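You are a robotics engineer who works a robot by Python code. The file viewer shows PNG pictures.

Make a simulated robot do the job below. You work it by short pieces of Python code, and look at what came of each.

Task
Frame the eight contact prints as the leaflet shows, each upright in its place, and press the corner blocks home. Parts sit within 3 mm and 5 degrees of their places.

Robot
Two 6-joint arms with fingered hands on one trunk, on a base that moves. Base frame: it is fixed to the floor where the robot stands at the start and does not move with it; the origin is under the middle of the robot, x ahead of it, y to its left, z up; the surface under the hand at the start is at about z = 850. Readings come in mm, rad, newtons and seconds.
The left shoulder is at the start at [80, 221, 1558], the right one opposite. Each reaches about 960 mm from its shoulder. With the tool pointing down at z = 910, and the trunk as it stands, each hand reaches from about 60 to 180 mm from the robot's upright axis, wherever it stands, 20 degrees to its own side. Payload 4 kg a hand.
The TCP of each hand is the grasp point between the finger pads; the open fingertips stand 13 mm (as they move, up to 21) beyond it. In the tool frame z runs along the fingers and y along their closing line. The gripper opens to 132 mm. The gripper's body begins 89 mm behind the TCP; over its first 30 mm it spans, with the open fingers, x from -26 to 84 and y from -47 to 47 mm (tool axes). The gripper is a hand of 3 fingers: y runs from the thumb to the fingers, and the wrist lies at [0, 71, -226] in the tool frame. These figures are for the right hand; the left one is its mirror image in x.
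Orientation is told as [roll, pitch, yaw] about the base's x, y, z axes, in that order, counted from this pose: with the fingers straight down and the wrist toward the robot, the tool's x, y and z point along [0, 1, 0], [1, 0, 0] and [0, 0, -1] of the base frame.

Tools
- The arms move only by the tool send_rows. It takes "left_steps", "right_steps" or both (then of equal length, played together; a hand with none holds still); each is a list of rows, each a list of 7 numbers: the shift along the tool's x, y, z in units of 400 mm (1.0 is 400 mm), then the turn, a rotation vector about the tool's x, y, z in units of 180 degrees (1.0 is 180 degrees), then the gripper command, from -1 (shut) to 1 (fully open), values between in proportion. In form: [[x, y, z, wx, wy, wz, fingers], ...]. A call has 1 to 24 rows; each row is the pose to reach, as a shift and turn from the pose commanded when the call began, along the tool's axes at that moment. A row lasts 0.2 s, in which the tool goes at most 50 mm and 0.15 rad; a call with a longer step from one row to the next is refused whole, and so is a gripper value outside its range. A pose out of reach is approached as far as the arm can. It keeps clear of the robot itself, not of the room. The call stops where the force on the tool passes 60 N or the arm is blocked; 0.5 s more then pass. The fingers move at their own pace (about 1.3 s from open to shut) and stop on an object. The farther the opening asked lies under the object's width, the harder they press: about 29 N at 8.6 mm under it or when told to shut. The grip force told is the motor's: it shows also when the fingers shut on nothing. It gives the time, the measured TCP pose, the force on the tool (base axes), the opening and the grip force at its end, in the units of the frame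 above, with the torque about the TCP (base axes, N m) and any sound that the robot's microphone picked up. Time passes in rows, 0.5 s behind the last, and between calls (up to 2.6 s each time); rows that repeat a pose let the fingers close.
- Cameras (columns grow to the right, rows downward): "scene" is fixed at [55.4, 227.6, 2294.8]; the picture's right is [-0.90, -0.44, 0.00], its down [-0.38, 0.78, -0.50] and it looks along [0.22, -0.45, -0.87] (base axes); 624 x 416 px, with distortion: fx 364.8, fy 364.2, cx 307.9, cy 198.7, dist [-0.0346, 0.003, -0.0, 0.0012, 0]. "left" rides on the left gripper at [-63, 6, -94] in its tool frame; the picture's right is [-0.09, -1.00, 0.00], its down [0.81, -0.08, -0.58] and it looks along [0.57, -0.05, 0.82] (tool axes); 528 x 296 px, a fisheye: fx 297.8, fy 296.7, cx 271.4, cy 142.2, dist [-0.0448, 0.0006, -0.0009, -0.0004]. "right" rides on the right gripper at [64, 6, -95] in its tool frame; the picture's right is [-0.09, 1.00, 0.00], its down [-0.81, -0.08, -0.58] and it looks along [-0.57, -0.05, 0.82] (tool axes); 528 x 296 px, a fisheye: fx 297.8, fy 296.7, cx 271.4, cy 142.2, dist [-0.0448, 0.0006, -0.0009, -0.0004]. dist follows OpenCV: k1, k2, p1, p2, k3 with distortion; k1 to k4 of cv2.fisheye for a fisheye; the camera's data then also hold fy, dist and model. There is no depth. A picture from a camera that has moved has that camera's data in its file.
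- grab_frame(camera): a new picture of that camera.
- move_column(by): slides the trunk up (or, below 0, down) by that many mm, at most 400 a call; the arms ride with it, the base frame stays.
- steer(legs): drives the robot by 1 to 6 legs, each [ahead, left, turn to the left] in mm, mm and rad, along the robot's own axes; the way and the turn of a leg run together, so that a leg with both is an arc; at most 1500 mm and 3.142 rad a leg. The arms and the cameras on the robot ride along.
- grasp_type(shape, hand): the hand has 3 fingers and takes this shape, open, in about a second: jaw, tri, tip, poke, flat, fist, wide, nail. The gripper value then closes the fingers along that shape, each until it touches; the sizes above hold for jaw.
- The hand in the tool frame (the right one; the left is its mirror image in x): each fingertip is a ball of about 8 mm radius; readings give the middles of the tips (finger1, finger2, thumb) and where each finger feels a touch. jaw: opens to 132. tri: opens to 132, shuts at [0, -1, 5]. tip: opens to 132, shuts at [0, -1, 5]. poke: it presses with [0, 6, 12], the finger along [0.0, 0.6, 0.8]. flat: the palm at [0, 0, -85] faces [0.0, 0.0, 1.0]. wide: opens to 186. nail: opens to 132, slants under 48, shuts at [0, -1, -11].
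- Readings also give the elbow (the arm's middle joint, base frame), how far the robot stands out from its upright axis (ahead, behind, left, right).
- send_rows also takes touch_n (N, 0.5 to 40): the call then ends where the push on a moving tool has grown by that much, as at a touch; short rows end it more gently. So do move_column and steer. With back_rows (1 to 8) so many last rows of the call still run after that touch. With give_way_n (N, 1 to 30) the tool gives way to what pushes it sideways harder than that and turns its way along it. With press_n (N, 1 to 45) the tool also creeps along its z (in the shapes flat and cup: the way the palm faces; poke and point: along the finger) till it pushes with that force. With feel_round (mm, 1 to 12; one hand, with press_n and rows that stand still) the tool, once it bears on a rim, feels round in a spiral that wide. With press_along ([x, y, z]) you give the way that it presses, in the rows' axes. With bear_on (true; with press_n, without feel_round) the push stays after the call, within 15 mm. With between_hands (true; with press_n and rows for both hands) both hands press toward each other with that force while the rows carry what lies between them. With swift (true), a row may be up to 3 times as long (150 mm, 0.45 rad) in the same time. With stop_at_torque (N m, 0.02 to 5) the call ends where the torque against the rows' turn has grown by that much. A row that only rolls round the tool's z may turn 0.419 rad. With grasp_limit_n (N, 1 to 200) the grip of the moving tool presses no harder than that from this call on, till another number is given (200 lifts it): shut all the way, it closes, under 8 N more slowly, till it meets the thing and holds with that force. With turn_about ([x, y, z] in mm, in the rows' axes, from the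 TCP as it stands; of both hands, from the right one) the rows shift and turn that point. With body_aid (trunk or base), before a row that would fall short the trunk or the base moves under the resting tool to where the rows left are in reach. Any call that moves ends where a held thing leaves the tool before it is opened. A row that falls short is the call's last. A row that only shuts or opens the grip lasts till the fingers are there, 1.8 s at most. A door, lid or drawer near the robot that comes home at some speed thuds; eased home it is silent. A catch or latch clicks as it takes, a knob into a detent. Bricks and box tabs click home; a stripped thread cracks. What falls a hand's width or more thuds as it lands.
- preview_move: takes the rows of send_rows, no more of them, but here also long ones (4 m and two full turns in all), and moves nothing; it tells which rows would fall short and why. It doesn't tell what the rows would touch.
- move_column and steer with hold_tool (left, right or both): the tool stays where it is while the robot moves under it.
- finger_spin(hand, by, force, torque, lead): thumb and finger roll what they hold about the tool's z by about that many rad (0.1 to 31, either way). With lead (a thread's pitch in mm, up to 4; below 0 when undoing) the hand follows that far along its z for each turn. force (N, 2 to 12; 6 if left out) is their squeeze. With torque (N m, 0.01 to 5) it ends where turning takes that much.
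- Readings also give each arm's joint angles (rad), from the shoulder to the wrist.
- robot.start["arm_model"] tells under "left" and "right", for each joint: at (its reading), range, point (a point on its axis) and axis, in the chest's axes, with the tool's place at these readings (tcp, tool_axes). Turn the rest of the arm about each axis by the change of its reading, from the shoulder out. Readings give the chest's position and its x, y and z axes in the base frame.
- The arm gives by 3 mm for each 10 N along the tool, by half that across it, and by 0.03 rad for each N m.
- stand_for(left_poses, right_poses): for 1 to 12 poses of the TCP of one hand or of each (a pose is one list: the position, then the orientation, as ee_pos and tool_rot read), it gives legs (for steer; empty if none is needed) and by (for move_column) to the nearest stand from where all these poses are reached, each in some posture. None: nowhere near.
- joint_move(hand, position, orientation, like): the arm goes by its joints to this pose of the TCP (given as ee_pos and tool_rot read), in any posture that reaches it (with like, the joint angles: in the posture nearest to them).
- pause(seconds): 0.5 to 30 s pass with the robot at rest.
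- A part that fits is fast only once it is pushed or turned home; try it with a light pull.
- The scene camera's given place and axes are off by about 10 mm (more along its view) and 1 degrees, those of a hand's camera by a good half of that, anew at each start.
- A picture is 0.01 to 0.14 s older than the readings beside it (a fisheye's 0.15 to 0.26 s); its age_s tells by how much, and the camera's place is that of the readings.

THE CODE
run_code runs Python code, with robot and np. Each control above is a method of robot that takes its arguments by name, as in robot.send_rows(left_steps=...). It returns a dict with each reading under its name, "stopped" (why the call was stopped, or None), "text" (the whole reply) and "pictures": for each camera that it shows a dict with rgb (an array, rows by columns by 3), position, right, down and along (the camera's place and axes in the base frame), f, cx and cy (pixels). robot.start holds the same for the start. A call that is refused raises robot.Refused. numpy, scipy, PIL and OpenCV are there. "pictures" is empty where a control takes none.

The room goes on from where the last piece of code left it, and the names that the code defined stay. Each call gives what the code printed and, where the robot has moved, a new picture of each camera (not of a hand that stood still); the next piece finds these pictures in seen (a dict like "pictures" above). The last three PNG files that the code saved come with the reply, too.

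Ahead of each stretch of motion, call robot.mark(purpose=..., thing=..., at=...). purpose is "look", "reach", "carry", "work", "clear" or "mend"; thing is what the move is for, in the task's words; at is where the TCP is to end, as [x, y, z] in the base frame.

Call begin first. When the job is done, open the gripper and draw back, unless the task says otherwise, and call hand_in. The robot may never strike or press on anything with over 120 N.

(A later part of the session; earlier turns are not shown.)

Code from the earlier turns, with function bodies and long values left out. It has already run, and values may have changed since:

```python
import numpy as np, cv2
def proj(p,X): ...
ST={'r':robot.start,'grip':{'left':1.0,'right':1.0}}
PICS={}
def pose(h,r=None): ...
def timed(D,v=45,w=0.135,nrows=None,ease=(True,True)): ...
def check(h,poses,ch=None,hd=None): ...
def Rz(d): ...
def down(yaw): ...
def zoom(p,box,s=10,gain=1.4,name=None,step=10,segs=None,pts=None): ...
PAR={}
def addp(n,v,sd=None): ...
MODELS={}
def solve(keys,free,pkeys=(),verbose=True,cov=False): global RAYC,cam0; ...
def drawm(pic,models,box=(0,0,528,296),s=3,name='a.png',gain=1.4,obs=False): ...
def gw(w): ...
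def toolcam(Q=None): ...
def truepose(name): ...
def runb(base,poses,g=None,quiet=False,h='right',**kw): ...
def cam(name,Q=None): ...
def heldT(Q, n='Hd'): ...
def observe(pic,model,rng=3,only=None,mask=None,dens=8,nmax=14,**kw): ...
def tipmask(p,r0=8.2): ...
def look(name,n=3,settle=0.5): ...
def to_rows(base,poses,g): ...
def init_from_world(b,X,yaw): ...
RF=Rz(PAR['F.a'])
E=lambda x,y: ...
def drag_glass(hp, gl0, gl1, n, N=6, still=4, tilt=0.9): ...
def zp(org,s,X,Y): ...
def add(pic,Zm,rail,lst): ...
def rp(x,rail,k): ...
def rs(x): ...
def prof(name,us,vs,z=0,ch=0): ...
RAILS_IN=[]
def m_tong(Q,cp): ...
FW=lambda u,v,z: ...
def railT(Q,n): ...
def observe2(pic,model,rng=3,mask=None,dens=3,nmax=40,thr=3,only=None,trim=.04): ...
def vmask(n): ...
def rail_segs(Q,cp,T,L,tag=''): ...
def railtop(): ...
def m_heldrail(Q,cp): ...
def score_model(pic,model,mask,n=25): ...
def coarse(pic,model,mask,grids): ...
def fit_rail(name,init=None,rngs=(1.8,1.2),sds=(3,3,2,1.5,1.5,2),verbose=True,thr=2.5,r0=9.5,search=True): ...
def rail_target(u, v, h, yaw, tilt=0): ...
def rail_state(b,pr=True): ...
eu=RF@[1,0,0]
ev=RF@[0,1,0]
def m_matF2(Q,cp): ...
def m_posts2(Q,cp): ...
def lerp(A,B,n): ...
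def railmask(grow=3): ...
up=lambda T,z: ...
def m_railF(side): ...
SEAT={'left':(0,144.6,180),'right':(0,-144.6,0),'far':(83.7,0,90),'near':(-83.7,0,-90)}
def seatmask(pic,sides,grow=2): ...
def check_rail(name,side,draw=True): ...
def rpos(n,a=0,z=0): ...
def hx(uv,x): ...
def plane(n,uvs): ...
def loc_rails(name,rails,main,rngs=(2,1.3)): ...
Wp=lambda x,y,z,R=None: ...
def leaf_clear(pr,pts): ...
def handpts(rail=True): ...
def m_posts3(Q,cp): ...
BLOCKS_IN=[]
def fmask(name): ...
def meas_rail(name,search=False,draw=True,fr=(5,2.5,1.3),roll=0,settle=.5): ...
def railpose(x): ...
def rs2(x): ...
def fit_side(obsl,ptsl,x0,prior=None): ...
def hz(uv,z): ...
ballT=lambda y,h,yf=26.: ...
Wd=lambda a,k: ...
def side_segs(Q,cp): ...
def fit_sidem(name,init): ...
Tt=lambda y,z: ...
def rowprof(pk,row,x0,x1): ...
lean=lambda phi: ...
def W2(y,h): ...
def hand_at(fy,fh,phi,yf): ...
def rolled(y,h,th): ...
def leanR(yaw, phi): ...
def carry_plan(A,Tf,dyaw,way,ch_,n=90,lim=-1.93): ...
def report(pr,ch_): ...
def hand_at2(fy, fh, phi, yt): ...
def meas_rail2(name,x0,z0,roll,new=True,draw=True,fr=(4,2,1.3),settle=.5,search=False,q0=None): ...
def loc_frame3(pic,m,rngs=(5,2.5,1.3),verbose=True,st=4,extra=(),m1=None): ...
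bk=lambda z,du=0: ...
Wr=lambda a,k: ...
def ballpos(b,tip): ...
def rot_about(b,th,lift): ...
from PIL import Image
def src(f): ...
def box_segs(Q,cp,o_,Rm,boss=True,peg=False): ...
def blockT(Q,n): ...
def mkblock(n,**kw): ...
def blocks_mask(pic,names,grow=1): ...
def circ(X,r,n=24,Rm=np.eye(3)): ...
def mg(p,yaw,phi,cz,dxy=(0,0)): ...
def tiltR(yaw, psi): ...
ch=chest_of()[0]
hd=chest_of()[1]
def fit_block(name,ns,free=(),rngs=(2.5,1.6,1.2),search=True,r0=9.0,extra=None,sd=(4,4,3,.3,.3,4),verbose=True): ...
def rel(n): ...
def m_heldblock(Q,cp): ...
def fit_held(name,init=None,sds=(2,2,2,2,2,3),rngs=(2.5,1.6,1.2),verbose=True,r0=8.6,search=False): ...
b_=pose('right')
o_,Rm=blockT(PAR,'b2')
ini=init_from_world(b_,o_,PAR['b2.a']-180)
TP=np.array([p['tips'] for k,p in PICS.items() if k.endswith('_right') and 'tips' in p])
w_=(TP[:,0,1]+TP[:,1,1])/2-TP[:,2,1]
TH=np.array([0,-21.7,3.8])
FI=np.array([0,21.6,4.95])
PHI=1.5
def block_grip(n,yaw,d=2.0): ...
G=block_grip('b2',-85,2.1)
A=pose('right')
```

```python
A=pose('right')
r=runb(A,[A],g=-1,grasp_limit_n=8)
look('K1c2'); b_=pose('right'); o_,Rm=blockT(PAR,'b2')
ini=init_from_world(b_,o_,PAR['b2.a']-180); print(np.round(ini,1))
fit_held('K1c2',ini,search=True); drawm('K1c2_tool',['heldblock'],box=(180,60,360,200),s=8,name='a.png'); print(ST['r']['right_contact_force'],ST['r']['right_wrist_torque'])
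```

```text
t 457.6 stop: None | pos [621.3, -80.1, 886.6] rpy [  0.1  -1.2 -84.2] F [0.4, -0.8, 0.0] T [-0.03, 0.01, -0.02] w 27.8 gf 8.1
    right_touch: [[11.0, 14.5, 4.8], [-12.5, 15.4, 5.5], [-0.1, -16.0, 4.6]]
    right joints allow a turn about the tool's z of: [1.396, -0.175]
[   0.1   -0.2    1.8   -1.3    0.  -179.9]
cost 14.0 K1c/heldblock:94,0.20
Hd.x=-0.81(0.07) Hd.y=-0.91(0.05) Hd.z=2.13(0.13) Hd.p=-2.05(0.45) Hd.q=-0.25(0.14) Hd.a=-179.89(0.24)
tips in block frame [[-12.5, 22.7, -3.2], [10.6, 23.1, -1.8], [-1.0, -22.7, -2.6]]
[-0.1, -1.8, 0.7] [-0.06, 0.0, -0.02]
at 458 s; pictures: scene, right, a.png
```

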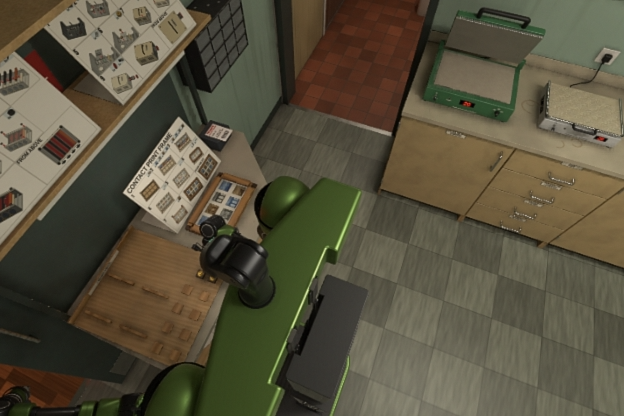

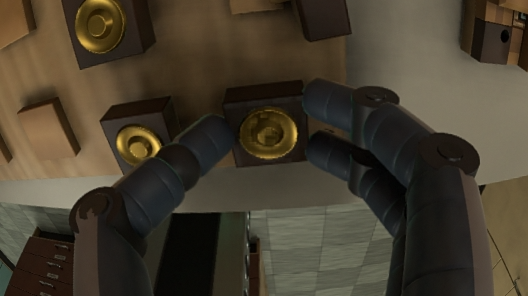

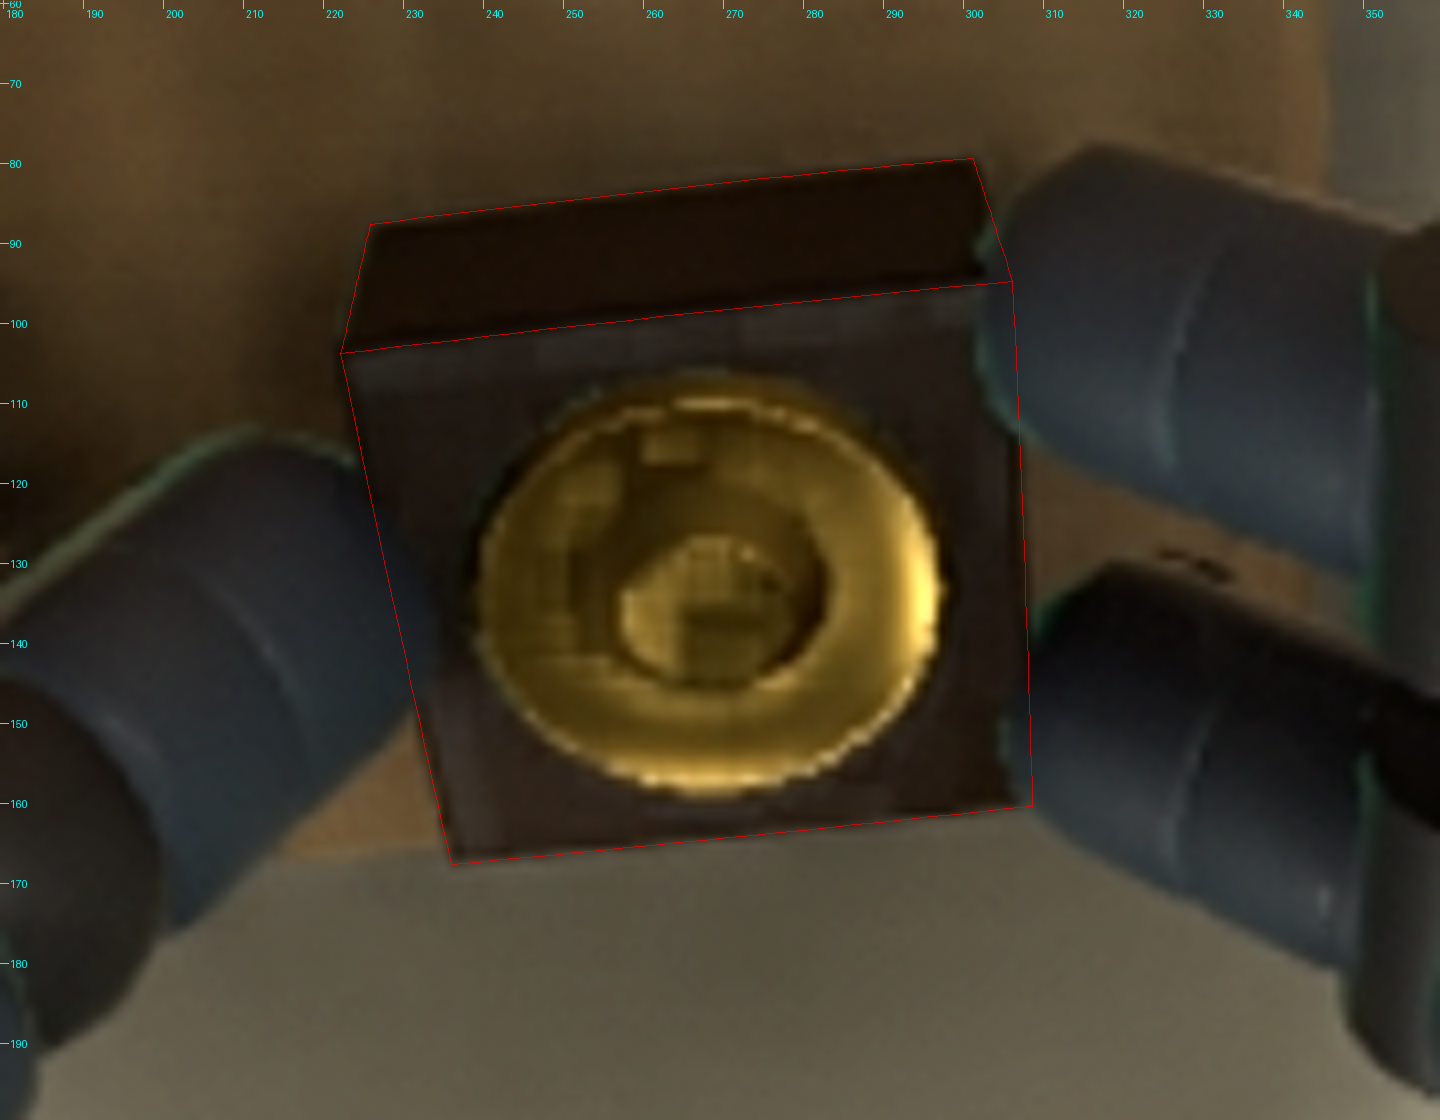

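```python
SG={'fl':(1,1),'fr':(1,-1),'nl':(-1,1),'nr':(-1,-1)}
def hole_xyz(cn,z=8.6): return FW(SG[cn][0]*PAR['F.hu'],SG[cn][1]*PAR['F.hv'],z)
def block_target(cn,hb,du=0,dv=0,yaw=-175.6):
    # tool pose that puts the held block level, its underside hb above the post top
    o_,Rm=heldT(PAR); best=min((Rz(PAR['F.a']+90*k)@Rm.T for k in range(4)),key=lambda R:np.linalg.norm(R-down(yaw)))
    top=hole_xyz(cn)+du*eu+dv*ev+[0,0,hb+PAR['K.h']]
    return top-best@o_,best
def block_state(b,cn,pr=True):
    o_,Rm=heldT(PAR); Wp=lambda z:RF.T@(b[0]+b[1]@(o_+Rm@[0,0,z])-hole_xyz(cn)); Rr=RF.T@b[1]@Rm
    tip,bot=Wp(-PAR['K.h']-7.8),Wp(-PAR['K.h']); yw=(np.degrees(np.arctan2(Rr[1,0],Rr[0,0]))+45)%90-45
    if pr: print('peg tip',tip.round(2),'underside',bot.round(2),'yaw %.1f'%yw,'tilt',np.degrees(Rr[:2,2]).round(1))
    return tip,bot
off_=np.array([-2.,1.2,.6])   # true minus reading near the frame
A=pose('right'); Hh=block_target('nl',33); Hh=(Hh[0]-off_,Hh[1]); A1=up(A,13)
D=carry_plan(A1,Hh,-91.3,[(.25,A[0]+[4,-10,34],.12),(.6,np.array([648,-145,929.]),.6)],ch)
pr=[up(A,3),up(A,8),A1]+timed(D,ease=(False,True)); ms,j=check('right',pr,ch,hd); print(len(pr),ms.round(2),j,[int(np.degrees(np.arccos(-R[2,2]))) for p,R in pr],np.array([p for p,R in pr]).round())
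print(robot.preview_move(right_steps=to_rows(A,pr,-1))['text'])
```

```text
17 [0.17 0.16 0.15 0.17 0.22 0.28 0.34 0.4  0.45 0.51 0.53 0.53 0.48 0.37 0.28 0.22 0.19] 0.11483795591109591 [1, 1, 1, 1, 1, 1, 1, 1, 1, 1, 1, 1, 1, 1, 1, 2, 2] [[ 621.  -80.  890.]
 [ 621.  -80.  895.]
 [ 621.  -80.  900.]
 [ 624.  -87.  917.]
 [ 627.  -94.  922.]
 [ 630. -102.  925.]
 [ 634. -111.  926.]
 [ 638. -121.  927.]
 [ 642. -130.  928.]
 [ 646. -139.  929.]
 [ 650. -149.  929.]
 [ 654. -159.  929.]
 [ 658. -169.  928.]
 [ 662. -179.  927.]
 [ 666. -188.  925.]
 [ 669. -194.  923.]
 [ 670. -197.  922.]]
every row is in reach
right fingertips at the last pose, as now bent (base frame): [[650.0, -211.0, 917.0], [648.0, -187.0, 918.0], [693.0, -196.0, 917.0]]
at 458 s; pictures: scene
```

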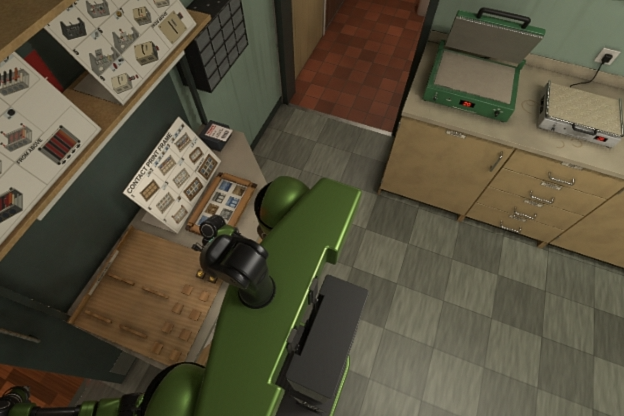

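```python
robot.mark(purpose="carry",thing="corner block",at=[float(x) for x in (block_target('nl',8)[0]-off_).round(0)])
r=runb(A,pr,g=-1)
look('K1h'); fit_held('K1h')
addp('F.hr2',3.33,.15)
def m_holes(Q,cp):
    out={}; A_=np.linspace(0,2*np.pi,13); r=Q['F.hr2']/np.cos(np.pi/12)**.67
    for cn,(su,sv) in SG.items():
        if '%d%d'%(su,sv) in BLOCKS_IN: continue
        c=hole_xyz(cn)
        for i in range(12):
            m=(A_[i]+A_[i+1])/2; out[cn+str(i)]=(c+r*np.array([np.cos(A_[i]),np.sin(A_[i]),0]),c+r*np.array([np.cos(A_[i+1]),np.sin(A_[i+1]),0]),np.array([np.cos(m),np.sin(m),0]),1)
    return out
MODELS['holes']=m_holes
for k,v in zip('xyz',off_): PAR['K1h_right.t'+k]=v
drawm('K1h_right',['matF','post','holes','Pnear','Pleft','base'],name='a.png')
```

```text
t 461.9 stop: None | pos [671.3, -196.6, 923.5] rpy [  -0.3   -2.1 -175. ] F [0.5, 0.5, -1.4] T [0.0, -0.02, -0.01] w 26.5 gf 8.4
    right_touch: [[11.1, 15.2, 5.9], [-12.0, 15.2, 5.6], [0.3, -16.2, 4.4]]
    right joints allow a turn about the tool's z of: [0.175, -1.396]
cost 25.0 K1/heldblock:98,0.28
Hd.x=-0.82(0.08) Hd.y=-1.39(0.05) Hd.z=2.17(0.14) Hd.p=-1.28(0.40) Hd.q=0.17(0.15) Hd.a=-180.34(0.21)
tips in block frame [[-12.4, 23.2, -3.4], [10.7, 23.5, -2.1], [-1.2, -22.3, -2.2]]
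at 462 s; pictures: scene, right, a.png
```

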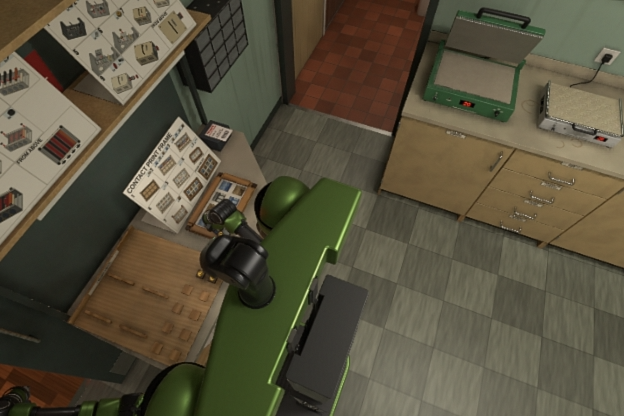

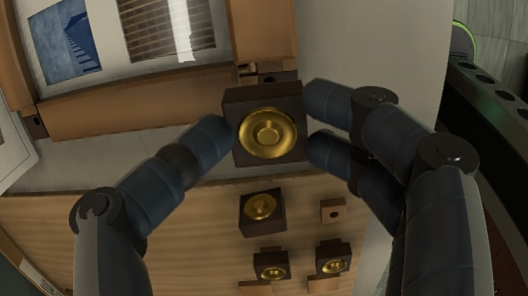

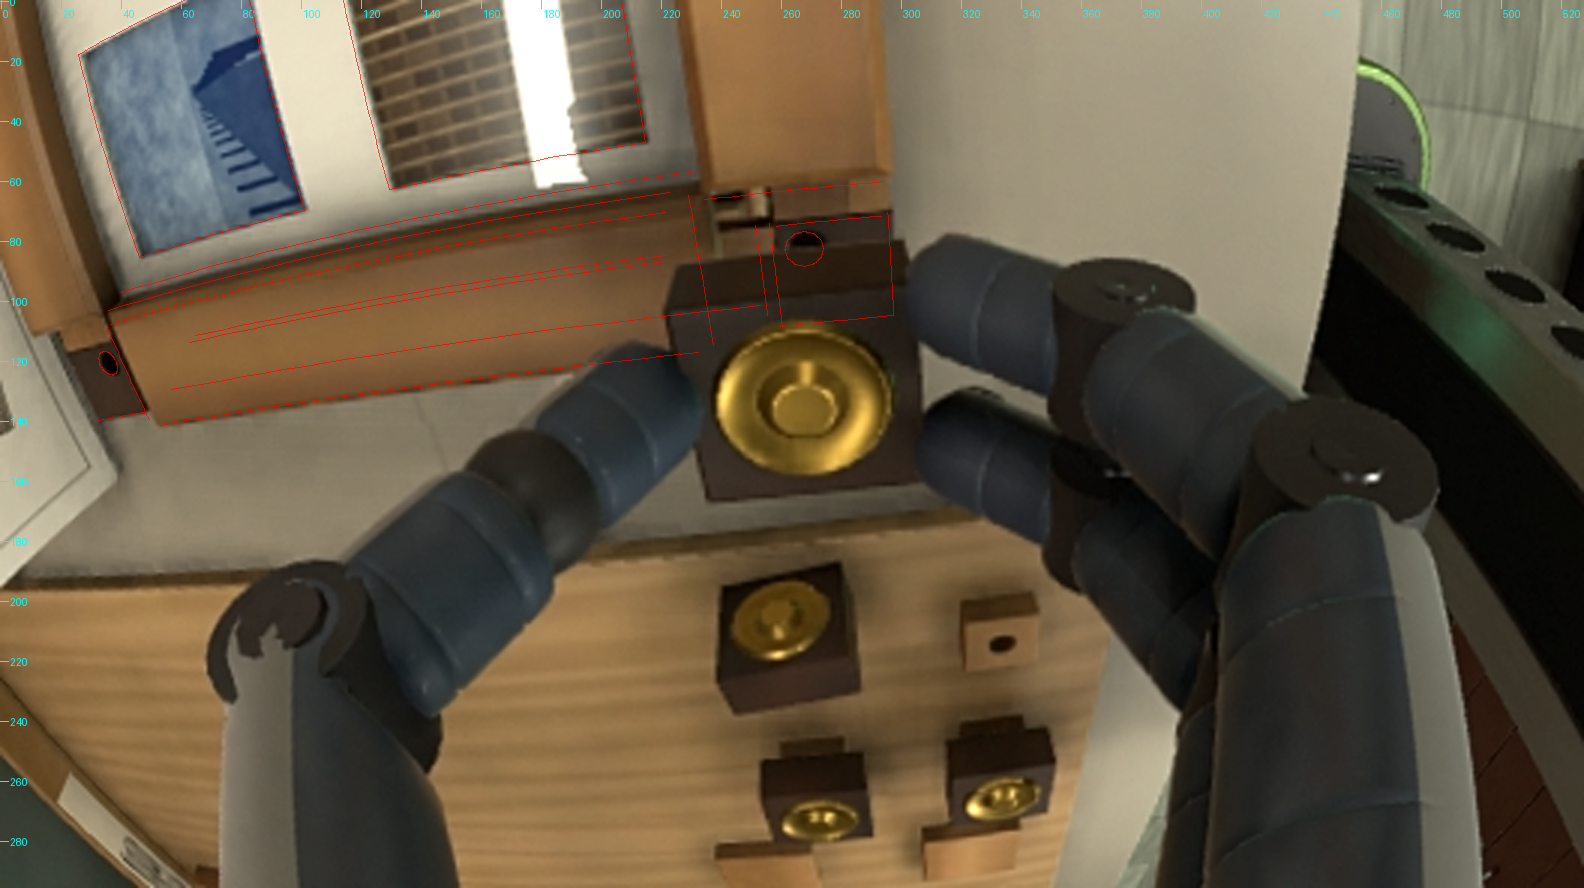

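```python
def heldmask(grow=2):
    o_,Rm=heldT(PAR); c=toolcam(); w,h=PAR['K.w'],PAR['K.h']; m=np.zeros((296,528),np.uint8)
    X=np.array([o_+Rm@[x,y,z] for x in(-w,w) for y in(-w,w) for z in(0,-h)]); cv2.fillConvexPoly(m,cv2.convexHull(proj(c,X).round().astype(np.int32)),1)
    return (cv2.dilate(m,np.ones((2*grow+1,)*2,np.uint8)) if grow else m)>0
def glare(pic): return cv2.dilate((PICS[pic]['rgb'].min(2)>235).astype(np.uint8),np.ones((5,5),np.uint8))>0
def loc_corner(name,held=True,search=True,rngs=(2.5,1.8,1.3),t0=None,more=()):
    pic=name+'_right'; t0=off_ if t0 is None else t0
    fm=fmask(name)|glare(pic); hm=heldmask(1) if held else np.zeros_like(fm); h0=heldmask(0) if held else hm
    for k,v in zip('xyz',t0): addp(pic+'.t'+k,v,3 if k!='z' else 1.2); addp(pic+'.r'+k,0,.003)
    if search: coarse(pic,'matF',fm|hm|seatmask(pic,RAILS_IN,2),{pic+'.tx':np.arange(-4,4.1,.8),pic+'.ty':np.arange(-4,4.1,.8)})
    for rng in rngs:
        sm=seatmask(pic,RAILS_IN,2); up_=uppermask(pic)
        observe(pic,'matF',rng,mask=fm|hm|sm,thr=8,dens=3,trim=.08); observe2(pic,'post',min(rng,1.6),mask=fm|hm|up_,thr=4,dens=1,trim=.08,only=lambda s:s[0]=='q'); observe2(pic,'holes',min(rng,1.3),mask=fm|h0|up_,thr=2,dens=1,trim=.15)
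        for mm in more: observe2(pic,mm,min(rng,1.5),mask=fm|hm,thr=2.5,dens=2,nmax=60)
        solve([(pic,x) for x in('matF','post','holes')+tuple(more)],[pic+'.*'],verbose=rng==rngs[-1])
    b=truepose(pic); print('true-reading',(b[0]-PICS[pic]['tcp']).round(1)); return b
def uppermask(pic):
    c=cam(pic); m=np.zeros((296,528),np.uint8)
    for sd_ in RAILS_IN:
        u,v,a=SEAT[sd_]; L=PAR['RL.LS' if sd_ in('left','right') else 'RL.LL']; Rm=RF@Rz(a); o_=FW(u,v,0); A_=np.linspace(-L+9.7,L-9.7,30)
        for x0,x1 in zip(A_[:-1],A_[1:]):
            X=np.array([o_+Rm@[aa,w,z] for aa in(x0,x1) for w in(-15.5,15.5) for z in(8,17.2)]); uv=proj(c,X)
            if (np.abs(uv)<1500).all() and ((X-c['position'])@c['along']>10).all(): cv2.fillConvexPoly(m,cv2.convexHull(uv.round().astype(np.int32)),1)
    return m>0
b=loc_corner('K1h'); st=block_state(b,'nl')
drawm('K1h_right',['matF','post','holes','Pnear','Pleft'],box=(205,35,325,125),s=12,name='a.png',gain=2); zoom(PICS['K1h_right'],(205,35,325,125),s=12,name='b.png',gain=2); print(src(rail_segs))
```

```text
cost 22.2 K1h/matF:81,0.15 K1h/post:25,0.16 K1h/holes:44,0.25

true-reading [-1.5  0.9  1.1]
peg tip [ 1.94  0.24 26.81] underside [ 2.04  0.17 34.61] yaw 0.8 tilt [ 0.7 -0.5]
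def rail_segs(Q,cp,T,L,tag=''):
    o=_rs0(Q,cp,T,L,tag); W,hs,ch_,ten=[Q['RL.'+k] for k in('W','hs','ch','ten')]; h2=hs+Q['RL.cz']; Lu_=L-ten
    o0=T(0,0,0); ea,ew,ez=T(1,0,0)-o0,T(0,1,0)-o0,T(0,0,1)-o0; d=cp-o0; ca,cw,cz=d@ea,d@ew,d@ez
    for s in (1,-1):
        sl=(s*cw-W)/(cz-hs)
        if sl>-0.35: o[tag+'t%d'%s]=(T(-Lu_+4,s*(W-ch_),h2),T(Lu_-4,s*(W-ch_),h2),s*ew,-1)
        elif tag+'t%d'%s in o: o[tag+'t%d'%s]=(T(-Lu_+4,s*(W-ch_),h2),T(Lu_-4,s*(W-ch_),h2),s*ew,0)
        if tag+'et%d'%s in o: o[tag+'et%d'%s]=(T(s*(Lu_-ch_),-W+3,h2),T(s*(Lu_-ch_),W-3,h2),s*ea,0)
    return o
at 462 s; pictures: a.png, b.png
```

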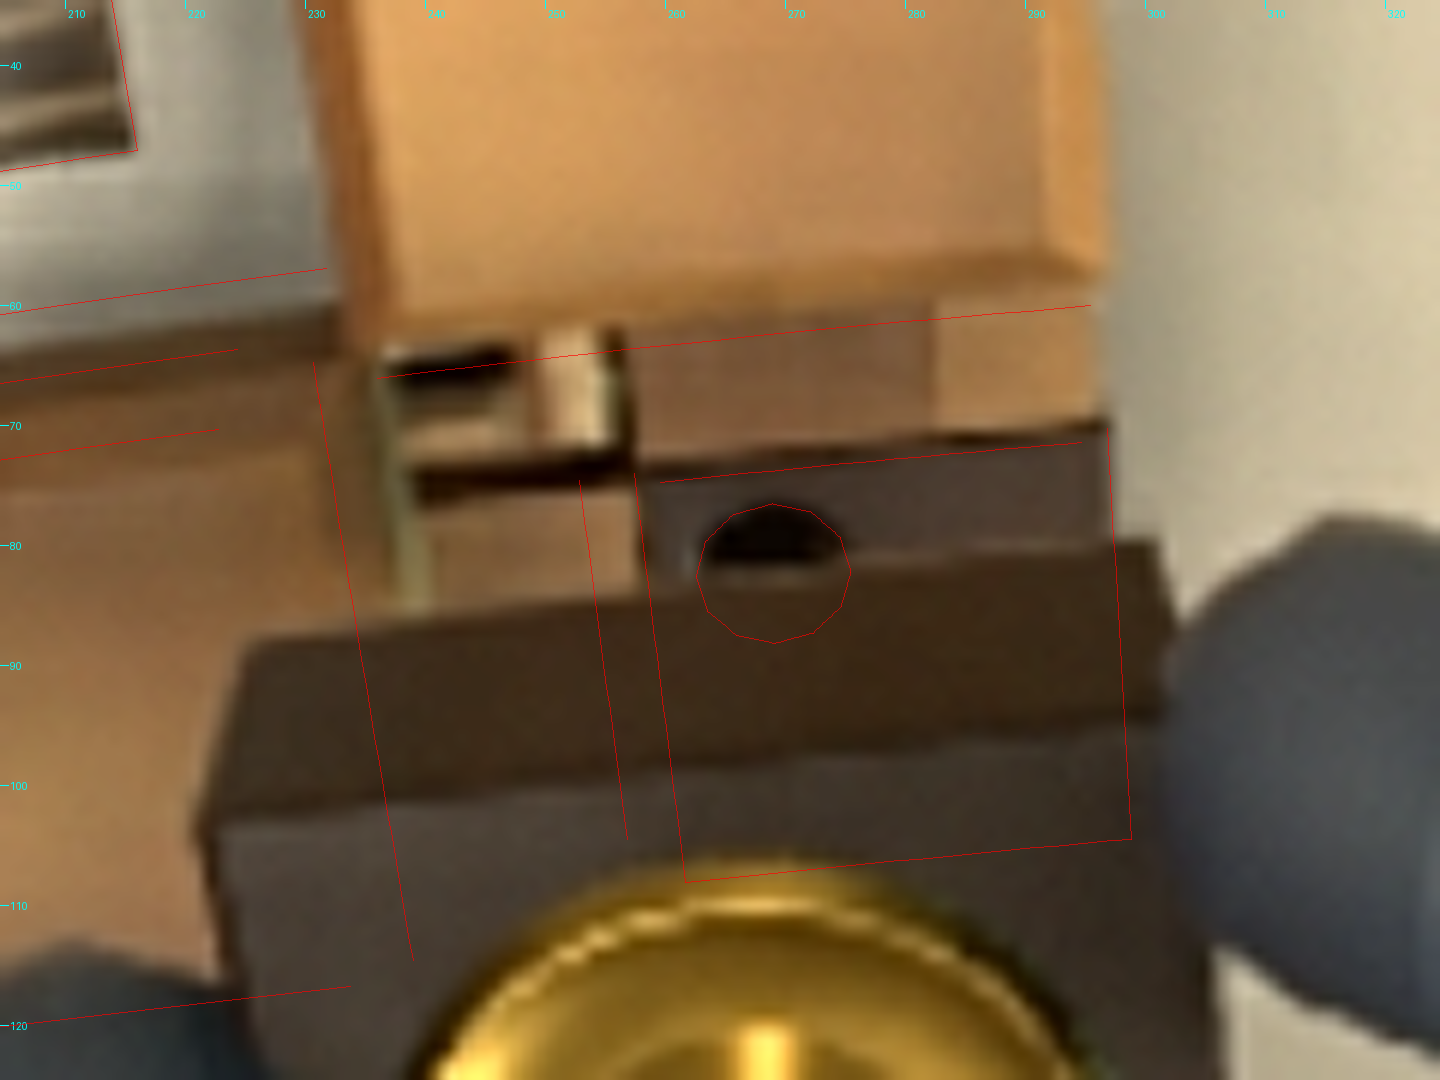

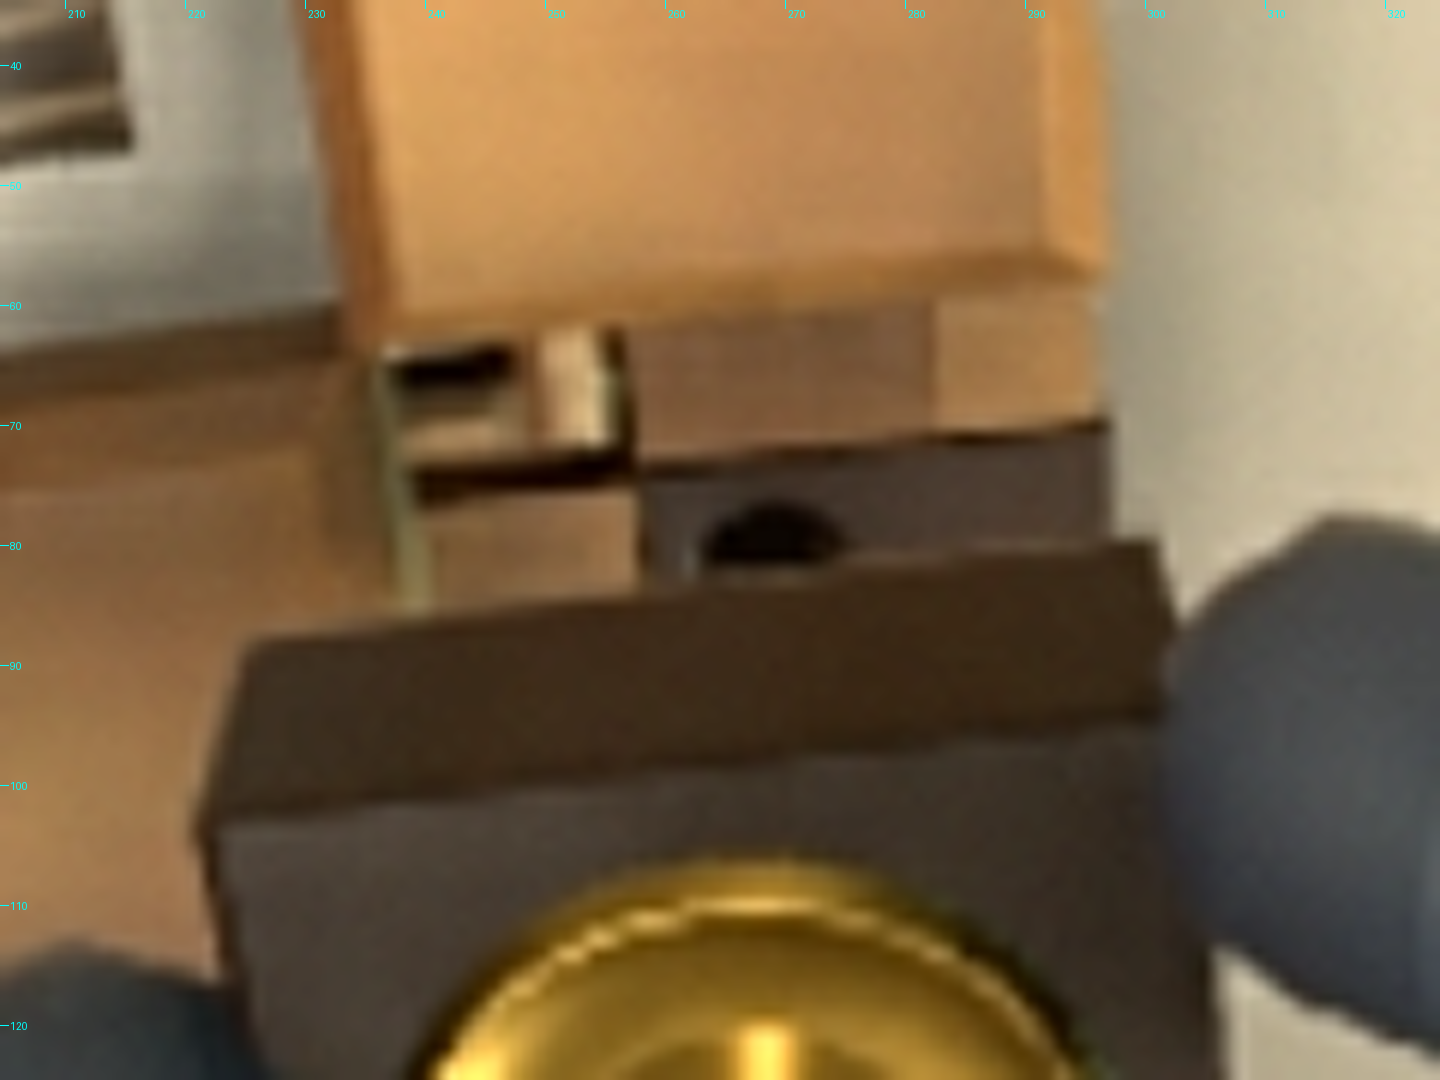

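```python
T=block_target('nl',12.3,-.15,.15)
r=runb(b,[lerp(b,up(T,10),2)[0],up(T,10),up(T,4),up(T,1),T])
def meas_block(name,cn,t0=None,settle=.5,draw=True,more=()):
    look(name,settle=settle); fit_held(name); b=loc_corner(name,t0=t0,more=more); st=block_state(b,cn)
    print('F',ST['r']['right_contact_force'],'T',ST['r']['right_wrist_torque'])
    if draw: drawm(name+'_right',['matF','post','holes'],name='a.png')
    return b,st
b,st=meas_block('K1l','nl')
```

```text
t 463.8 stop: None | pos [668.9, -196.3, 900.6] rpy [   0.2   -1.3 -176.1] F [-1.1, 1.0, 0.4] T [-0.01, -0.02, -0.03] w 26.5 gf 7.6
    right_touch: [[10.9, 14.8, 5.4], [-12.6, 14.9, 5.6], [0.2, -15.8, 3.9]]
    right joints allow a turn about the tool's z of: [0.0, -1.571]
cost 13.1 K1/heldblock:88,0.21
Hd.x=-0.95(0.07) Hd.y=-1.18(0.05) Hd.z=2.52(0.13) Hd.p=-2.51(0.45) Hd.q=0.59(0.15) Hd.a=-179.54(0.23)
tips in block frame [[-12.9, 22.9, -2.4], [10.2, 23.4, -1.4], [-1.0, -22.4, -2.4]]
cost 9.8 K1l/matF:89,0.14 K1l/post:15,0.12 K1l/holes:21,0.12

true-reading [-2.4 -0.3  0.4]
peg tip [-0.48 -0.59  2.89] underside [-0.63 -0.63 10.69] yaw -0.9 tilt [-1.1 -0.3]
F [0.8, -0.7, 0.1] T [0.0, -0.02, -0.01]
at 464 s; pictures: scene, right, a.png
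```

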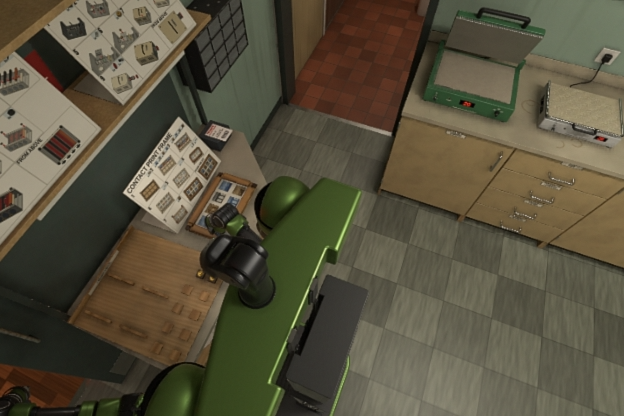

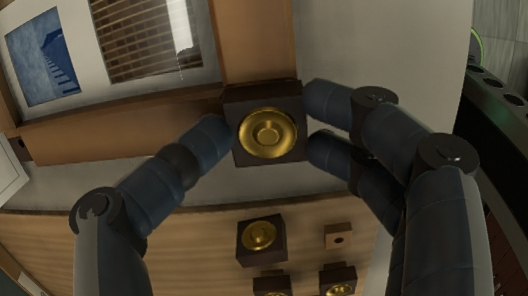

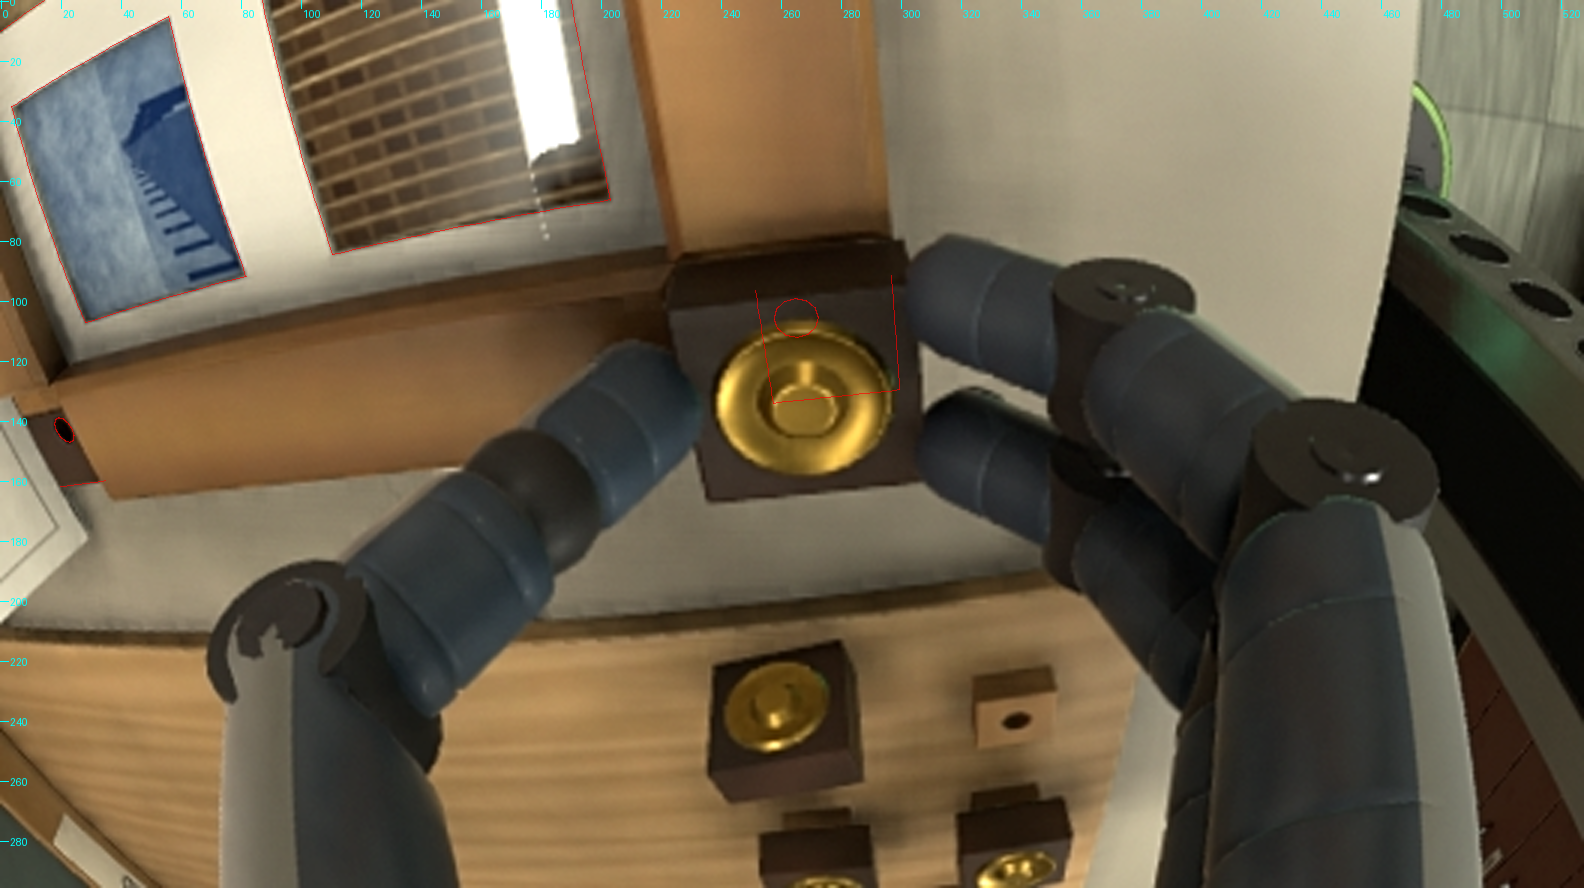

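```python
T=(b[0]+.45*eu+.65*ev+[0,0,-3.6],Rz(.7)@b[1])
r=runb(b,[(b[0]+.45*eu+.65*ev+[0,0,-.9*i],T[1]) for i in range(1,5)],touch_n=2.0)
b,st=meas_block('K1m','nl')
```

```text
t 466.3 stop: stopped in row 4 (right hand): the force on the tool changed by as much as was asked; the commanded pose now lies on the row's line, as far along as the tool got | pos [668.7, -196.8, 897.7] rpy [   0.2   -1.4 -175.5] F [-1.4, 1.1, 1.2] T [0.01, 0.01, 0.0] w 27.6 gf 8.3
    right_touch: [[11.1, 15.0, 5.3], [-12.3, 14.9, 5.4], [0.0, -15.5, 4.4]]
    right joints allow a turn about the tool's z of: [0.175, -1.571]
    stopped in row 4 (right hand): the force on the tool changed by as much as was asked; the commanded pose now lies on the row's line, as far along as the tool got
cost 21.9 K1/heldblock:84,0.19
Hd.x=1.41(0.08) Hd.y=-0.43(0.06) Hd.z=-1.75(0.14) Hd.p=-1.79(0.41) Hd.q=-3.36(0.15) Hd.a=-179.55(0.23)
tips in block frame [[-10.2, 21.2, -6.4], [13.0, 22.8, -5.1], [1.7, -23.1, -6.3]]
cost 11.3 K1m/matF:87,0.03 K1m/post:16,0.05 K1m/holes:21,0.22

true-reading [-1.6  0.4  0.3]
peg tip [-1.   -4.36  4.3 ] underside [-1.04 -3.86 12.08] yaw -0.3 tilt [-0.3  3.7]
F [-1.3, 2.2, 2.0] T [-0.01, 0.04, -0.01]
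at 467 s; pictures: scene, a.png
```

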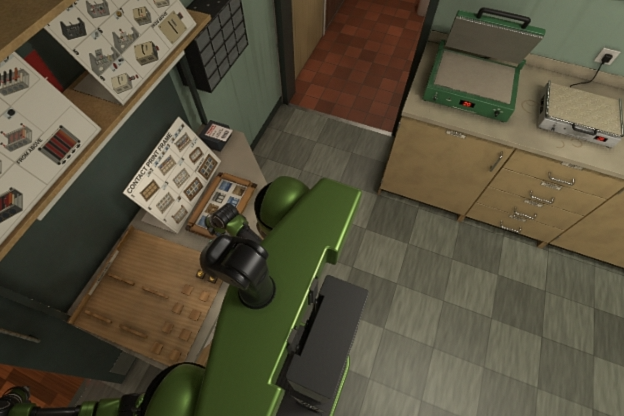

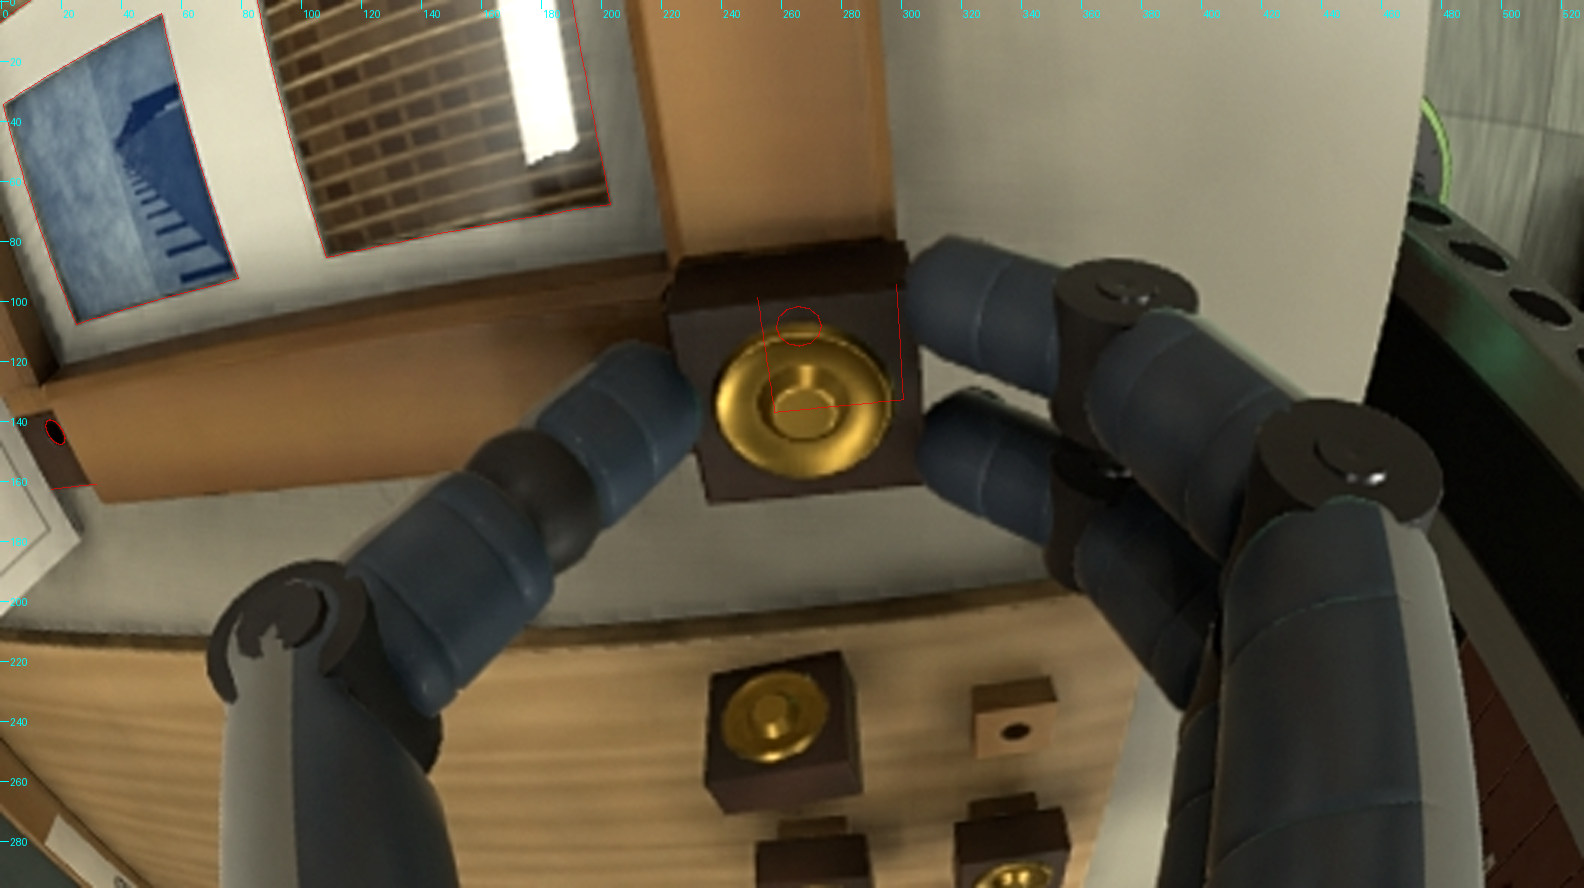

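```python
H0=[-.9,-1.25,2.35,-1.9,.4,-179.9]
for k,v in zip('xyzpqa',H0): PAR['Hd.'+k]=v
st=block_state(b,'nl')
drawm('K1l_tool',['heldblock'],box=(200,60,330,180),s=7,name='a.png',gain=2.2); drawm('K1m_tool',['heldblock'],box=(200,60,330,180),s=7,name='b.png',gain=2.2)
Image.fromarray(np.hstack([np.array(Image.open('a.png')),np.array(Image.open('b.png'))])).save('a.png')
```

```text
peg tip [-0.24 -0.63  0.12] underside [-0.3  -0.64  7.92] yaw -0.0 tilt [-0.4 -0.1]
at 467 s; pictures: b.png, a.png
```

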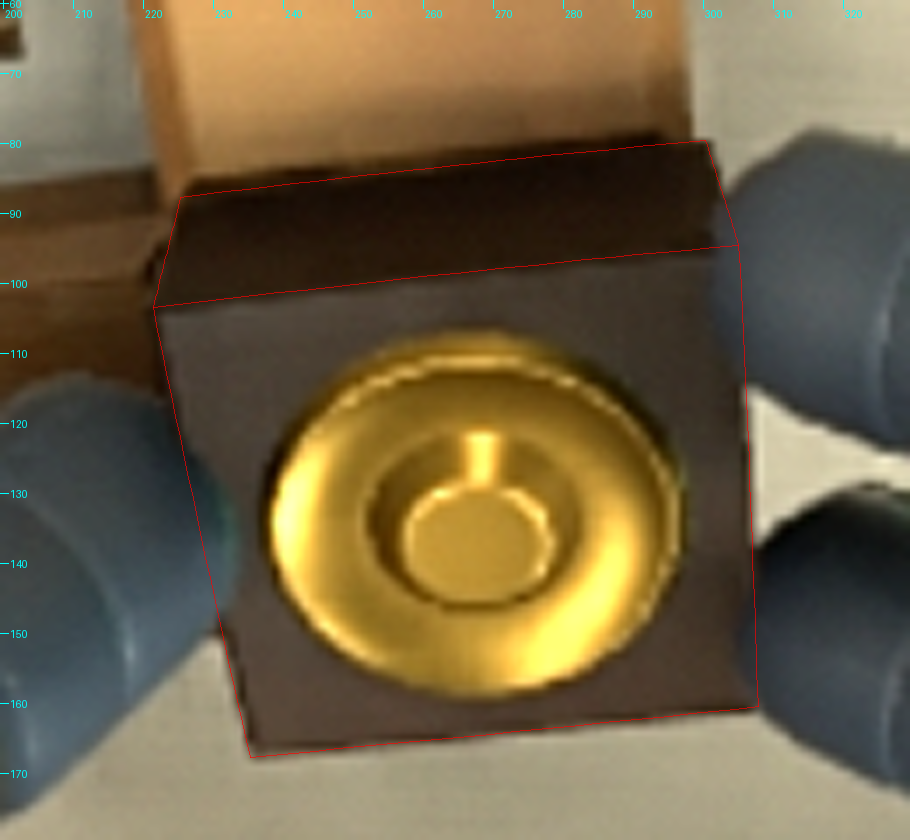

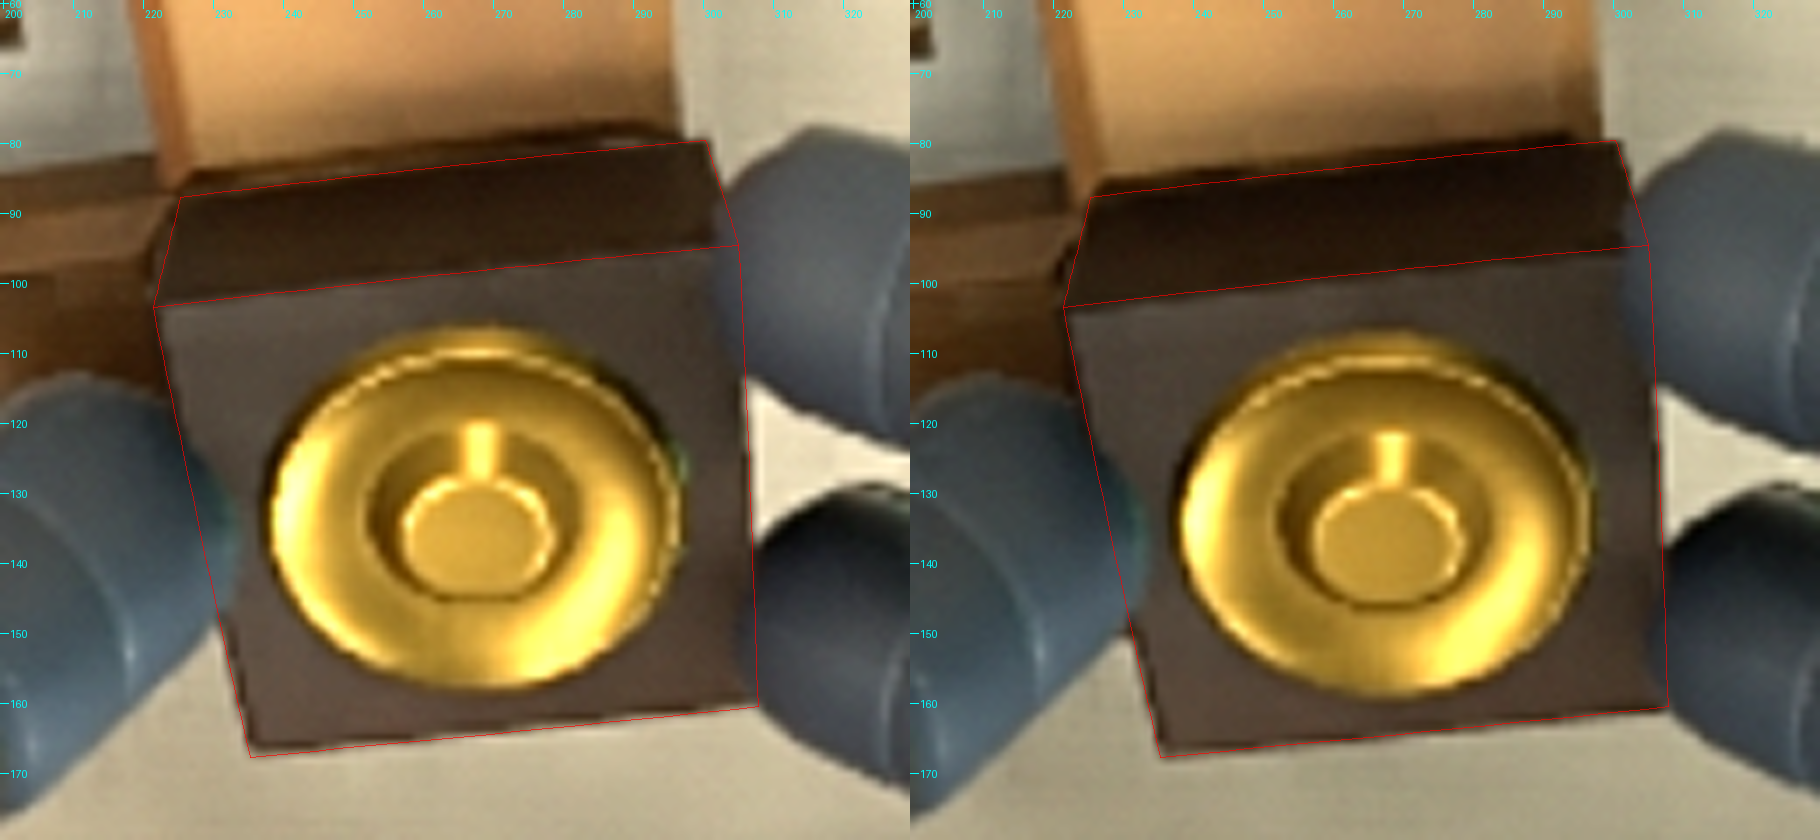

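```python
r=runb(b,[(b[0]+.1*eu+.8*ev,b[1]),(b[0]+.1*eu+.8*ev+[0,0,-.5],b[1]),(b[0]+.1*eu+.8*ev+[0,0,-1.],b[1])],touch_n=3.0)
def fit_top(name,init,sds=(.3,.3,.25,.5,.7,.7)):
    # only the top edges, close to a known hold
    PICS[name+'_tool']=dict(PICS[name+'_right']); pic=name+'_tool'; m=tipmask(PICS[pic],8.6)
    for k,v,sd in zip('xyzpqa',init,sds): addp('Hd.'+k,v,sd)
    for rng in(1.5,1.1):
        observe2(pic,'heldblock',rng,mask=m,thr=2.0,dens=1.2,trim=.06,only=lambda s:s[0]=='t'); solve([(pic,'heldblock')],['Hd.*'],verbose=rng==1.1)
def meas_block(name,cn,H0,t0=None,settle=.5,draw=True,more=()):
    look(name,settle=settle); fit_top(name,H0); b=loc_corner(name,t0=t0,more=more); st=block_state(b,cn)
    print('F',ST['r']['right_contact_force'],'T',ST['r']['right_wrist_torque'])
    if draw: drawm(name+'_tool',['heldblock'],box=(190,50,340,190),s=7,name='a.png',gain=2.2)
    return b,st
b,st=meas_block('K1n','nl',H0)
```

```text
t 467.8 stop: None | pos [668.3, -196.7, 897.5] rpy [   0.2   -1.4 -175.5] F [0.4, 0.4, 2.8] T [0.04, 0.01, 0.02] w 27.6 gf 7.8
    right_touch: [[10.2, 14.3, 4.7], [-12.0, 14.7, 4.9], [-1.0, -15.8, 4.0]]
    right joints allow a turn about the tool's z of: [0.175, -1.571]
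cost 8.0 K1/heldblock:59,0.22
Hd.x=-1.01(0.12) Hd.y=-1.29(0.05) Hd.z=2.19(0.18) Hd.p=-2.17(0.34) Hd.q=-0.08(0.21) Hd.a=-179.56(0.22)
cost 11.3 K1n/matF:86,0.15 K1n/post:15,0.16 K1n/holes:18,0.11

true-reading [-1.5  0.4  0.3]
peg tip [-0.25 -0.34 -0.01] underside [-0.35 -0.29  7.79] yaw -0.4 tilt [-0.8  0.4]
F [0.8, 0.3, 1.3] T [-0.01, -0.03, 0.0]
at 468 s; pictures: scene, a.png
```

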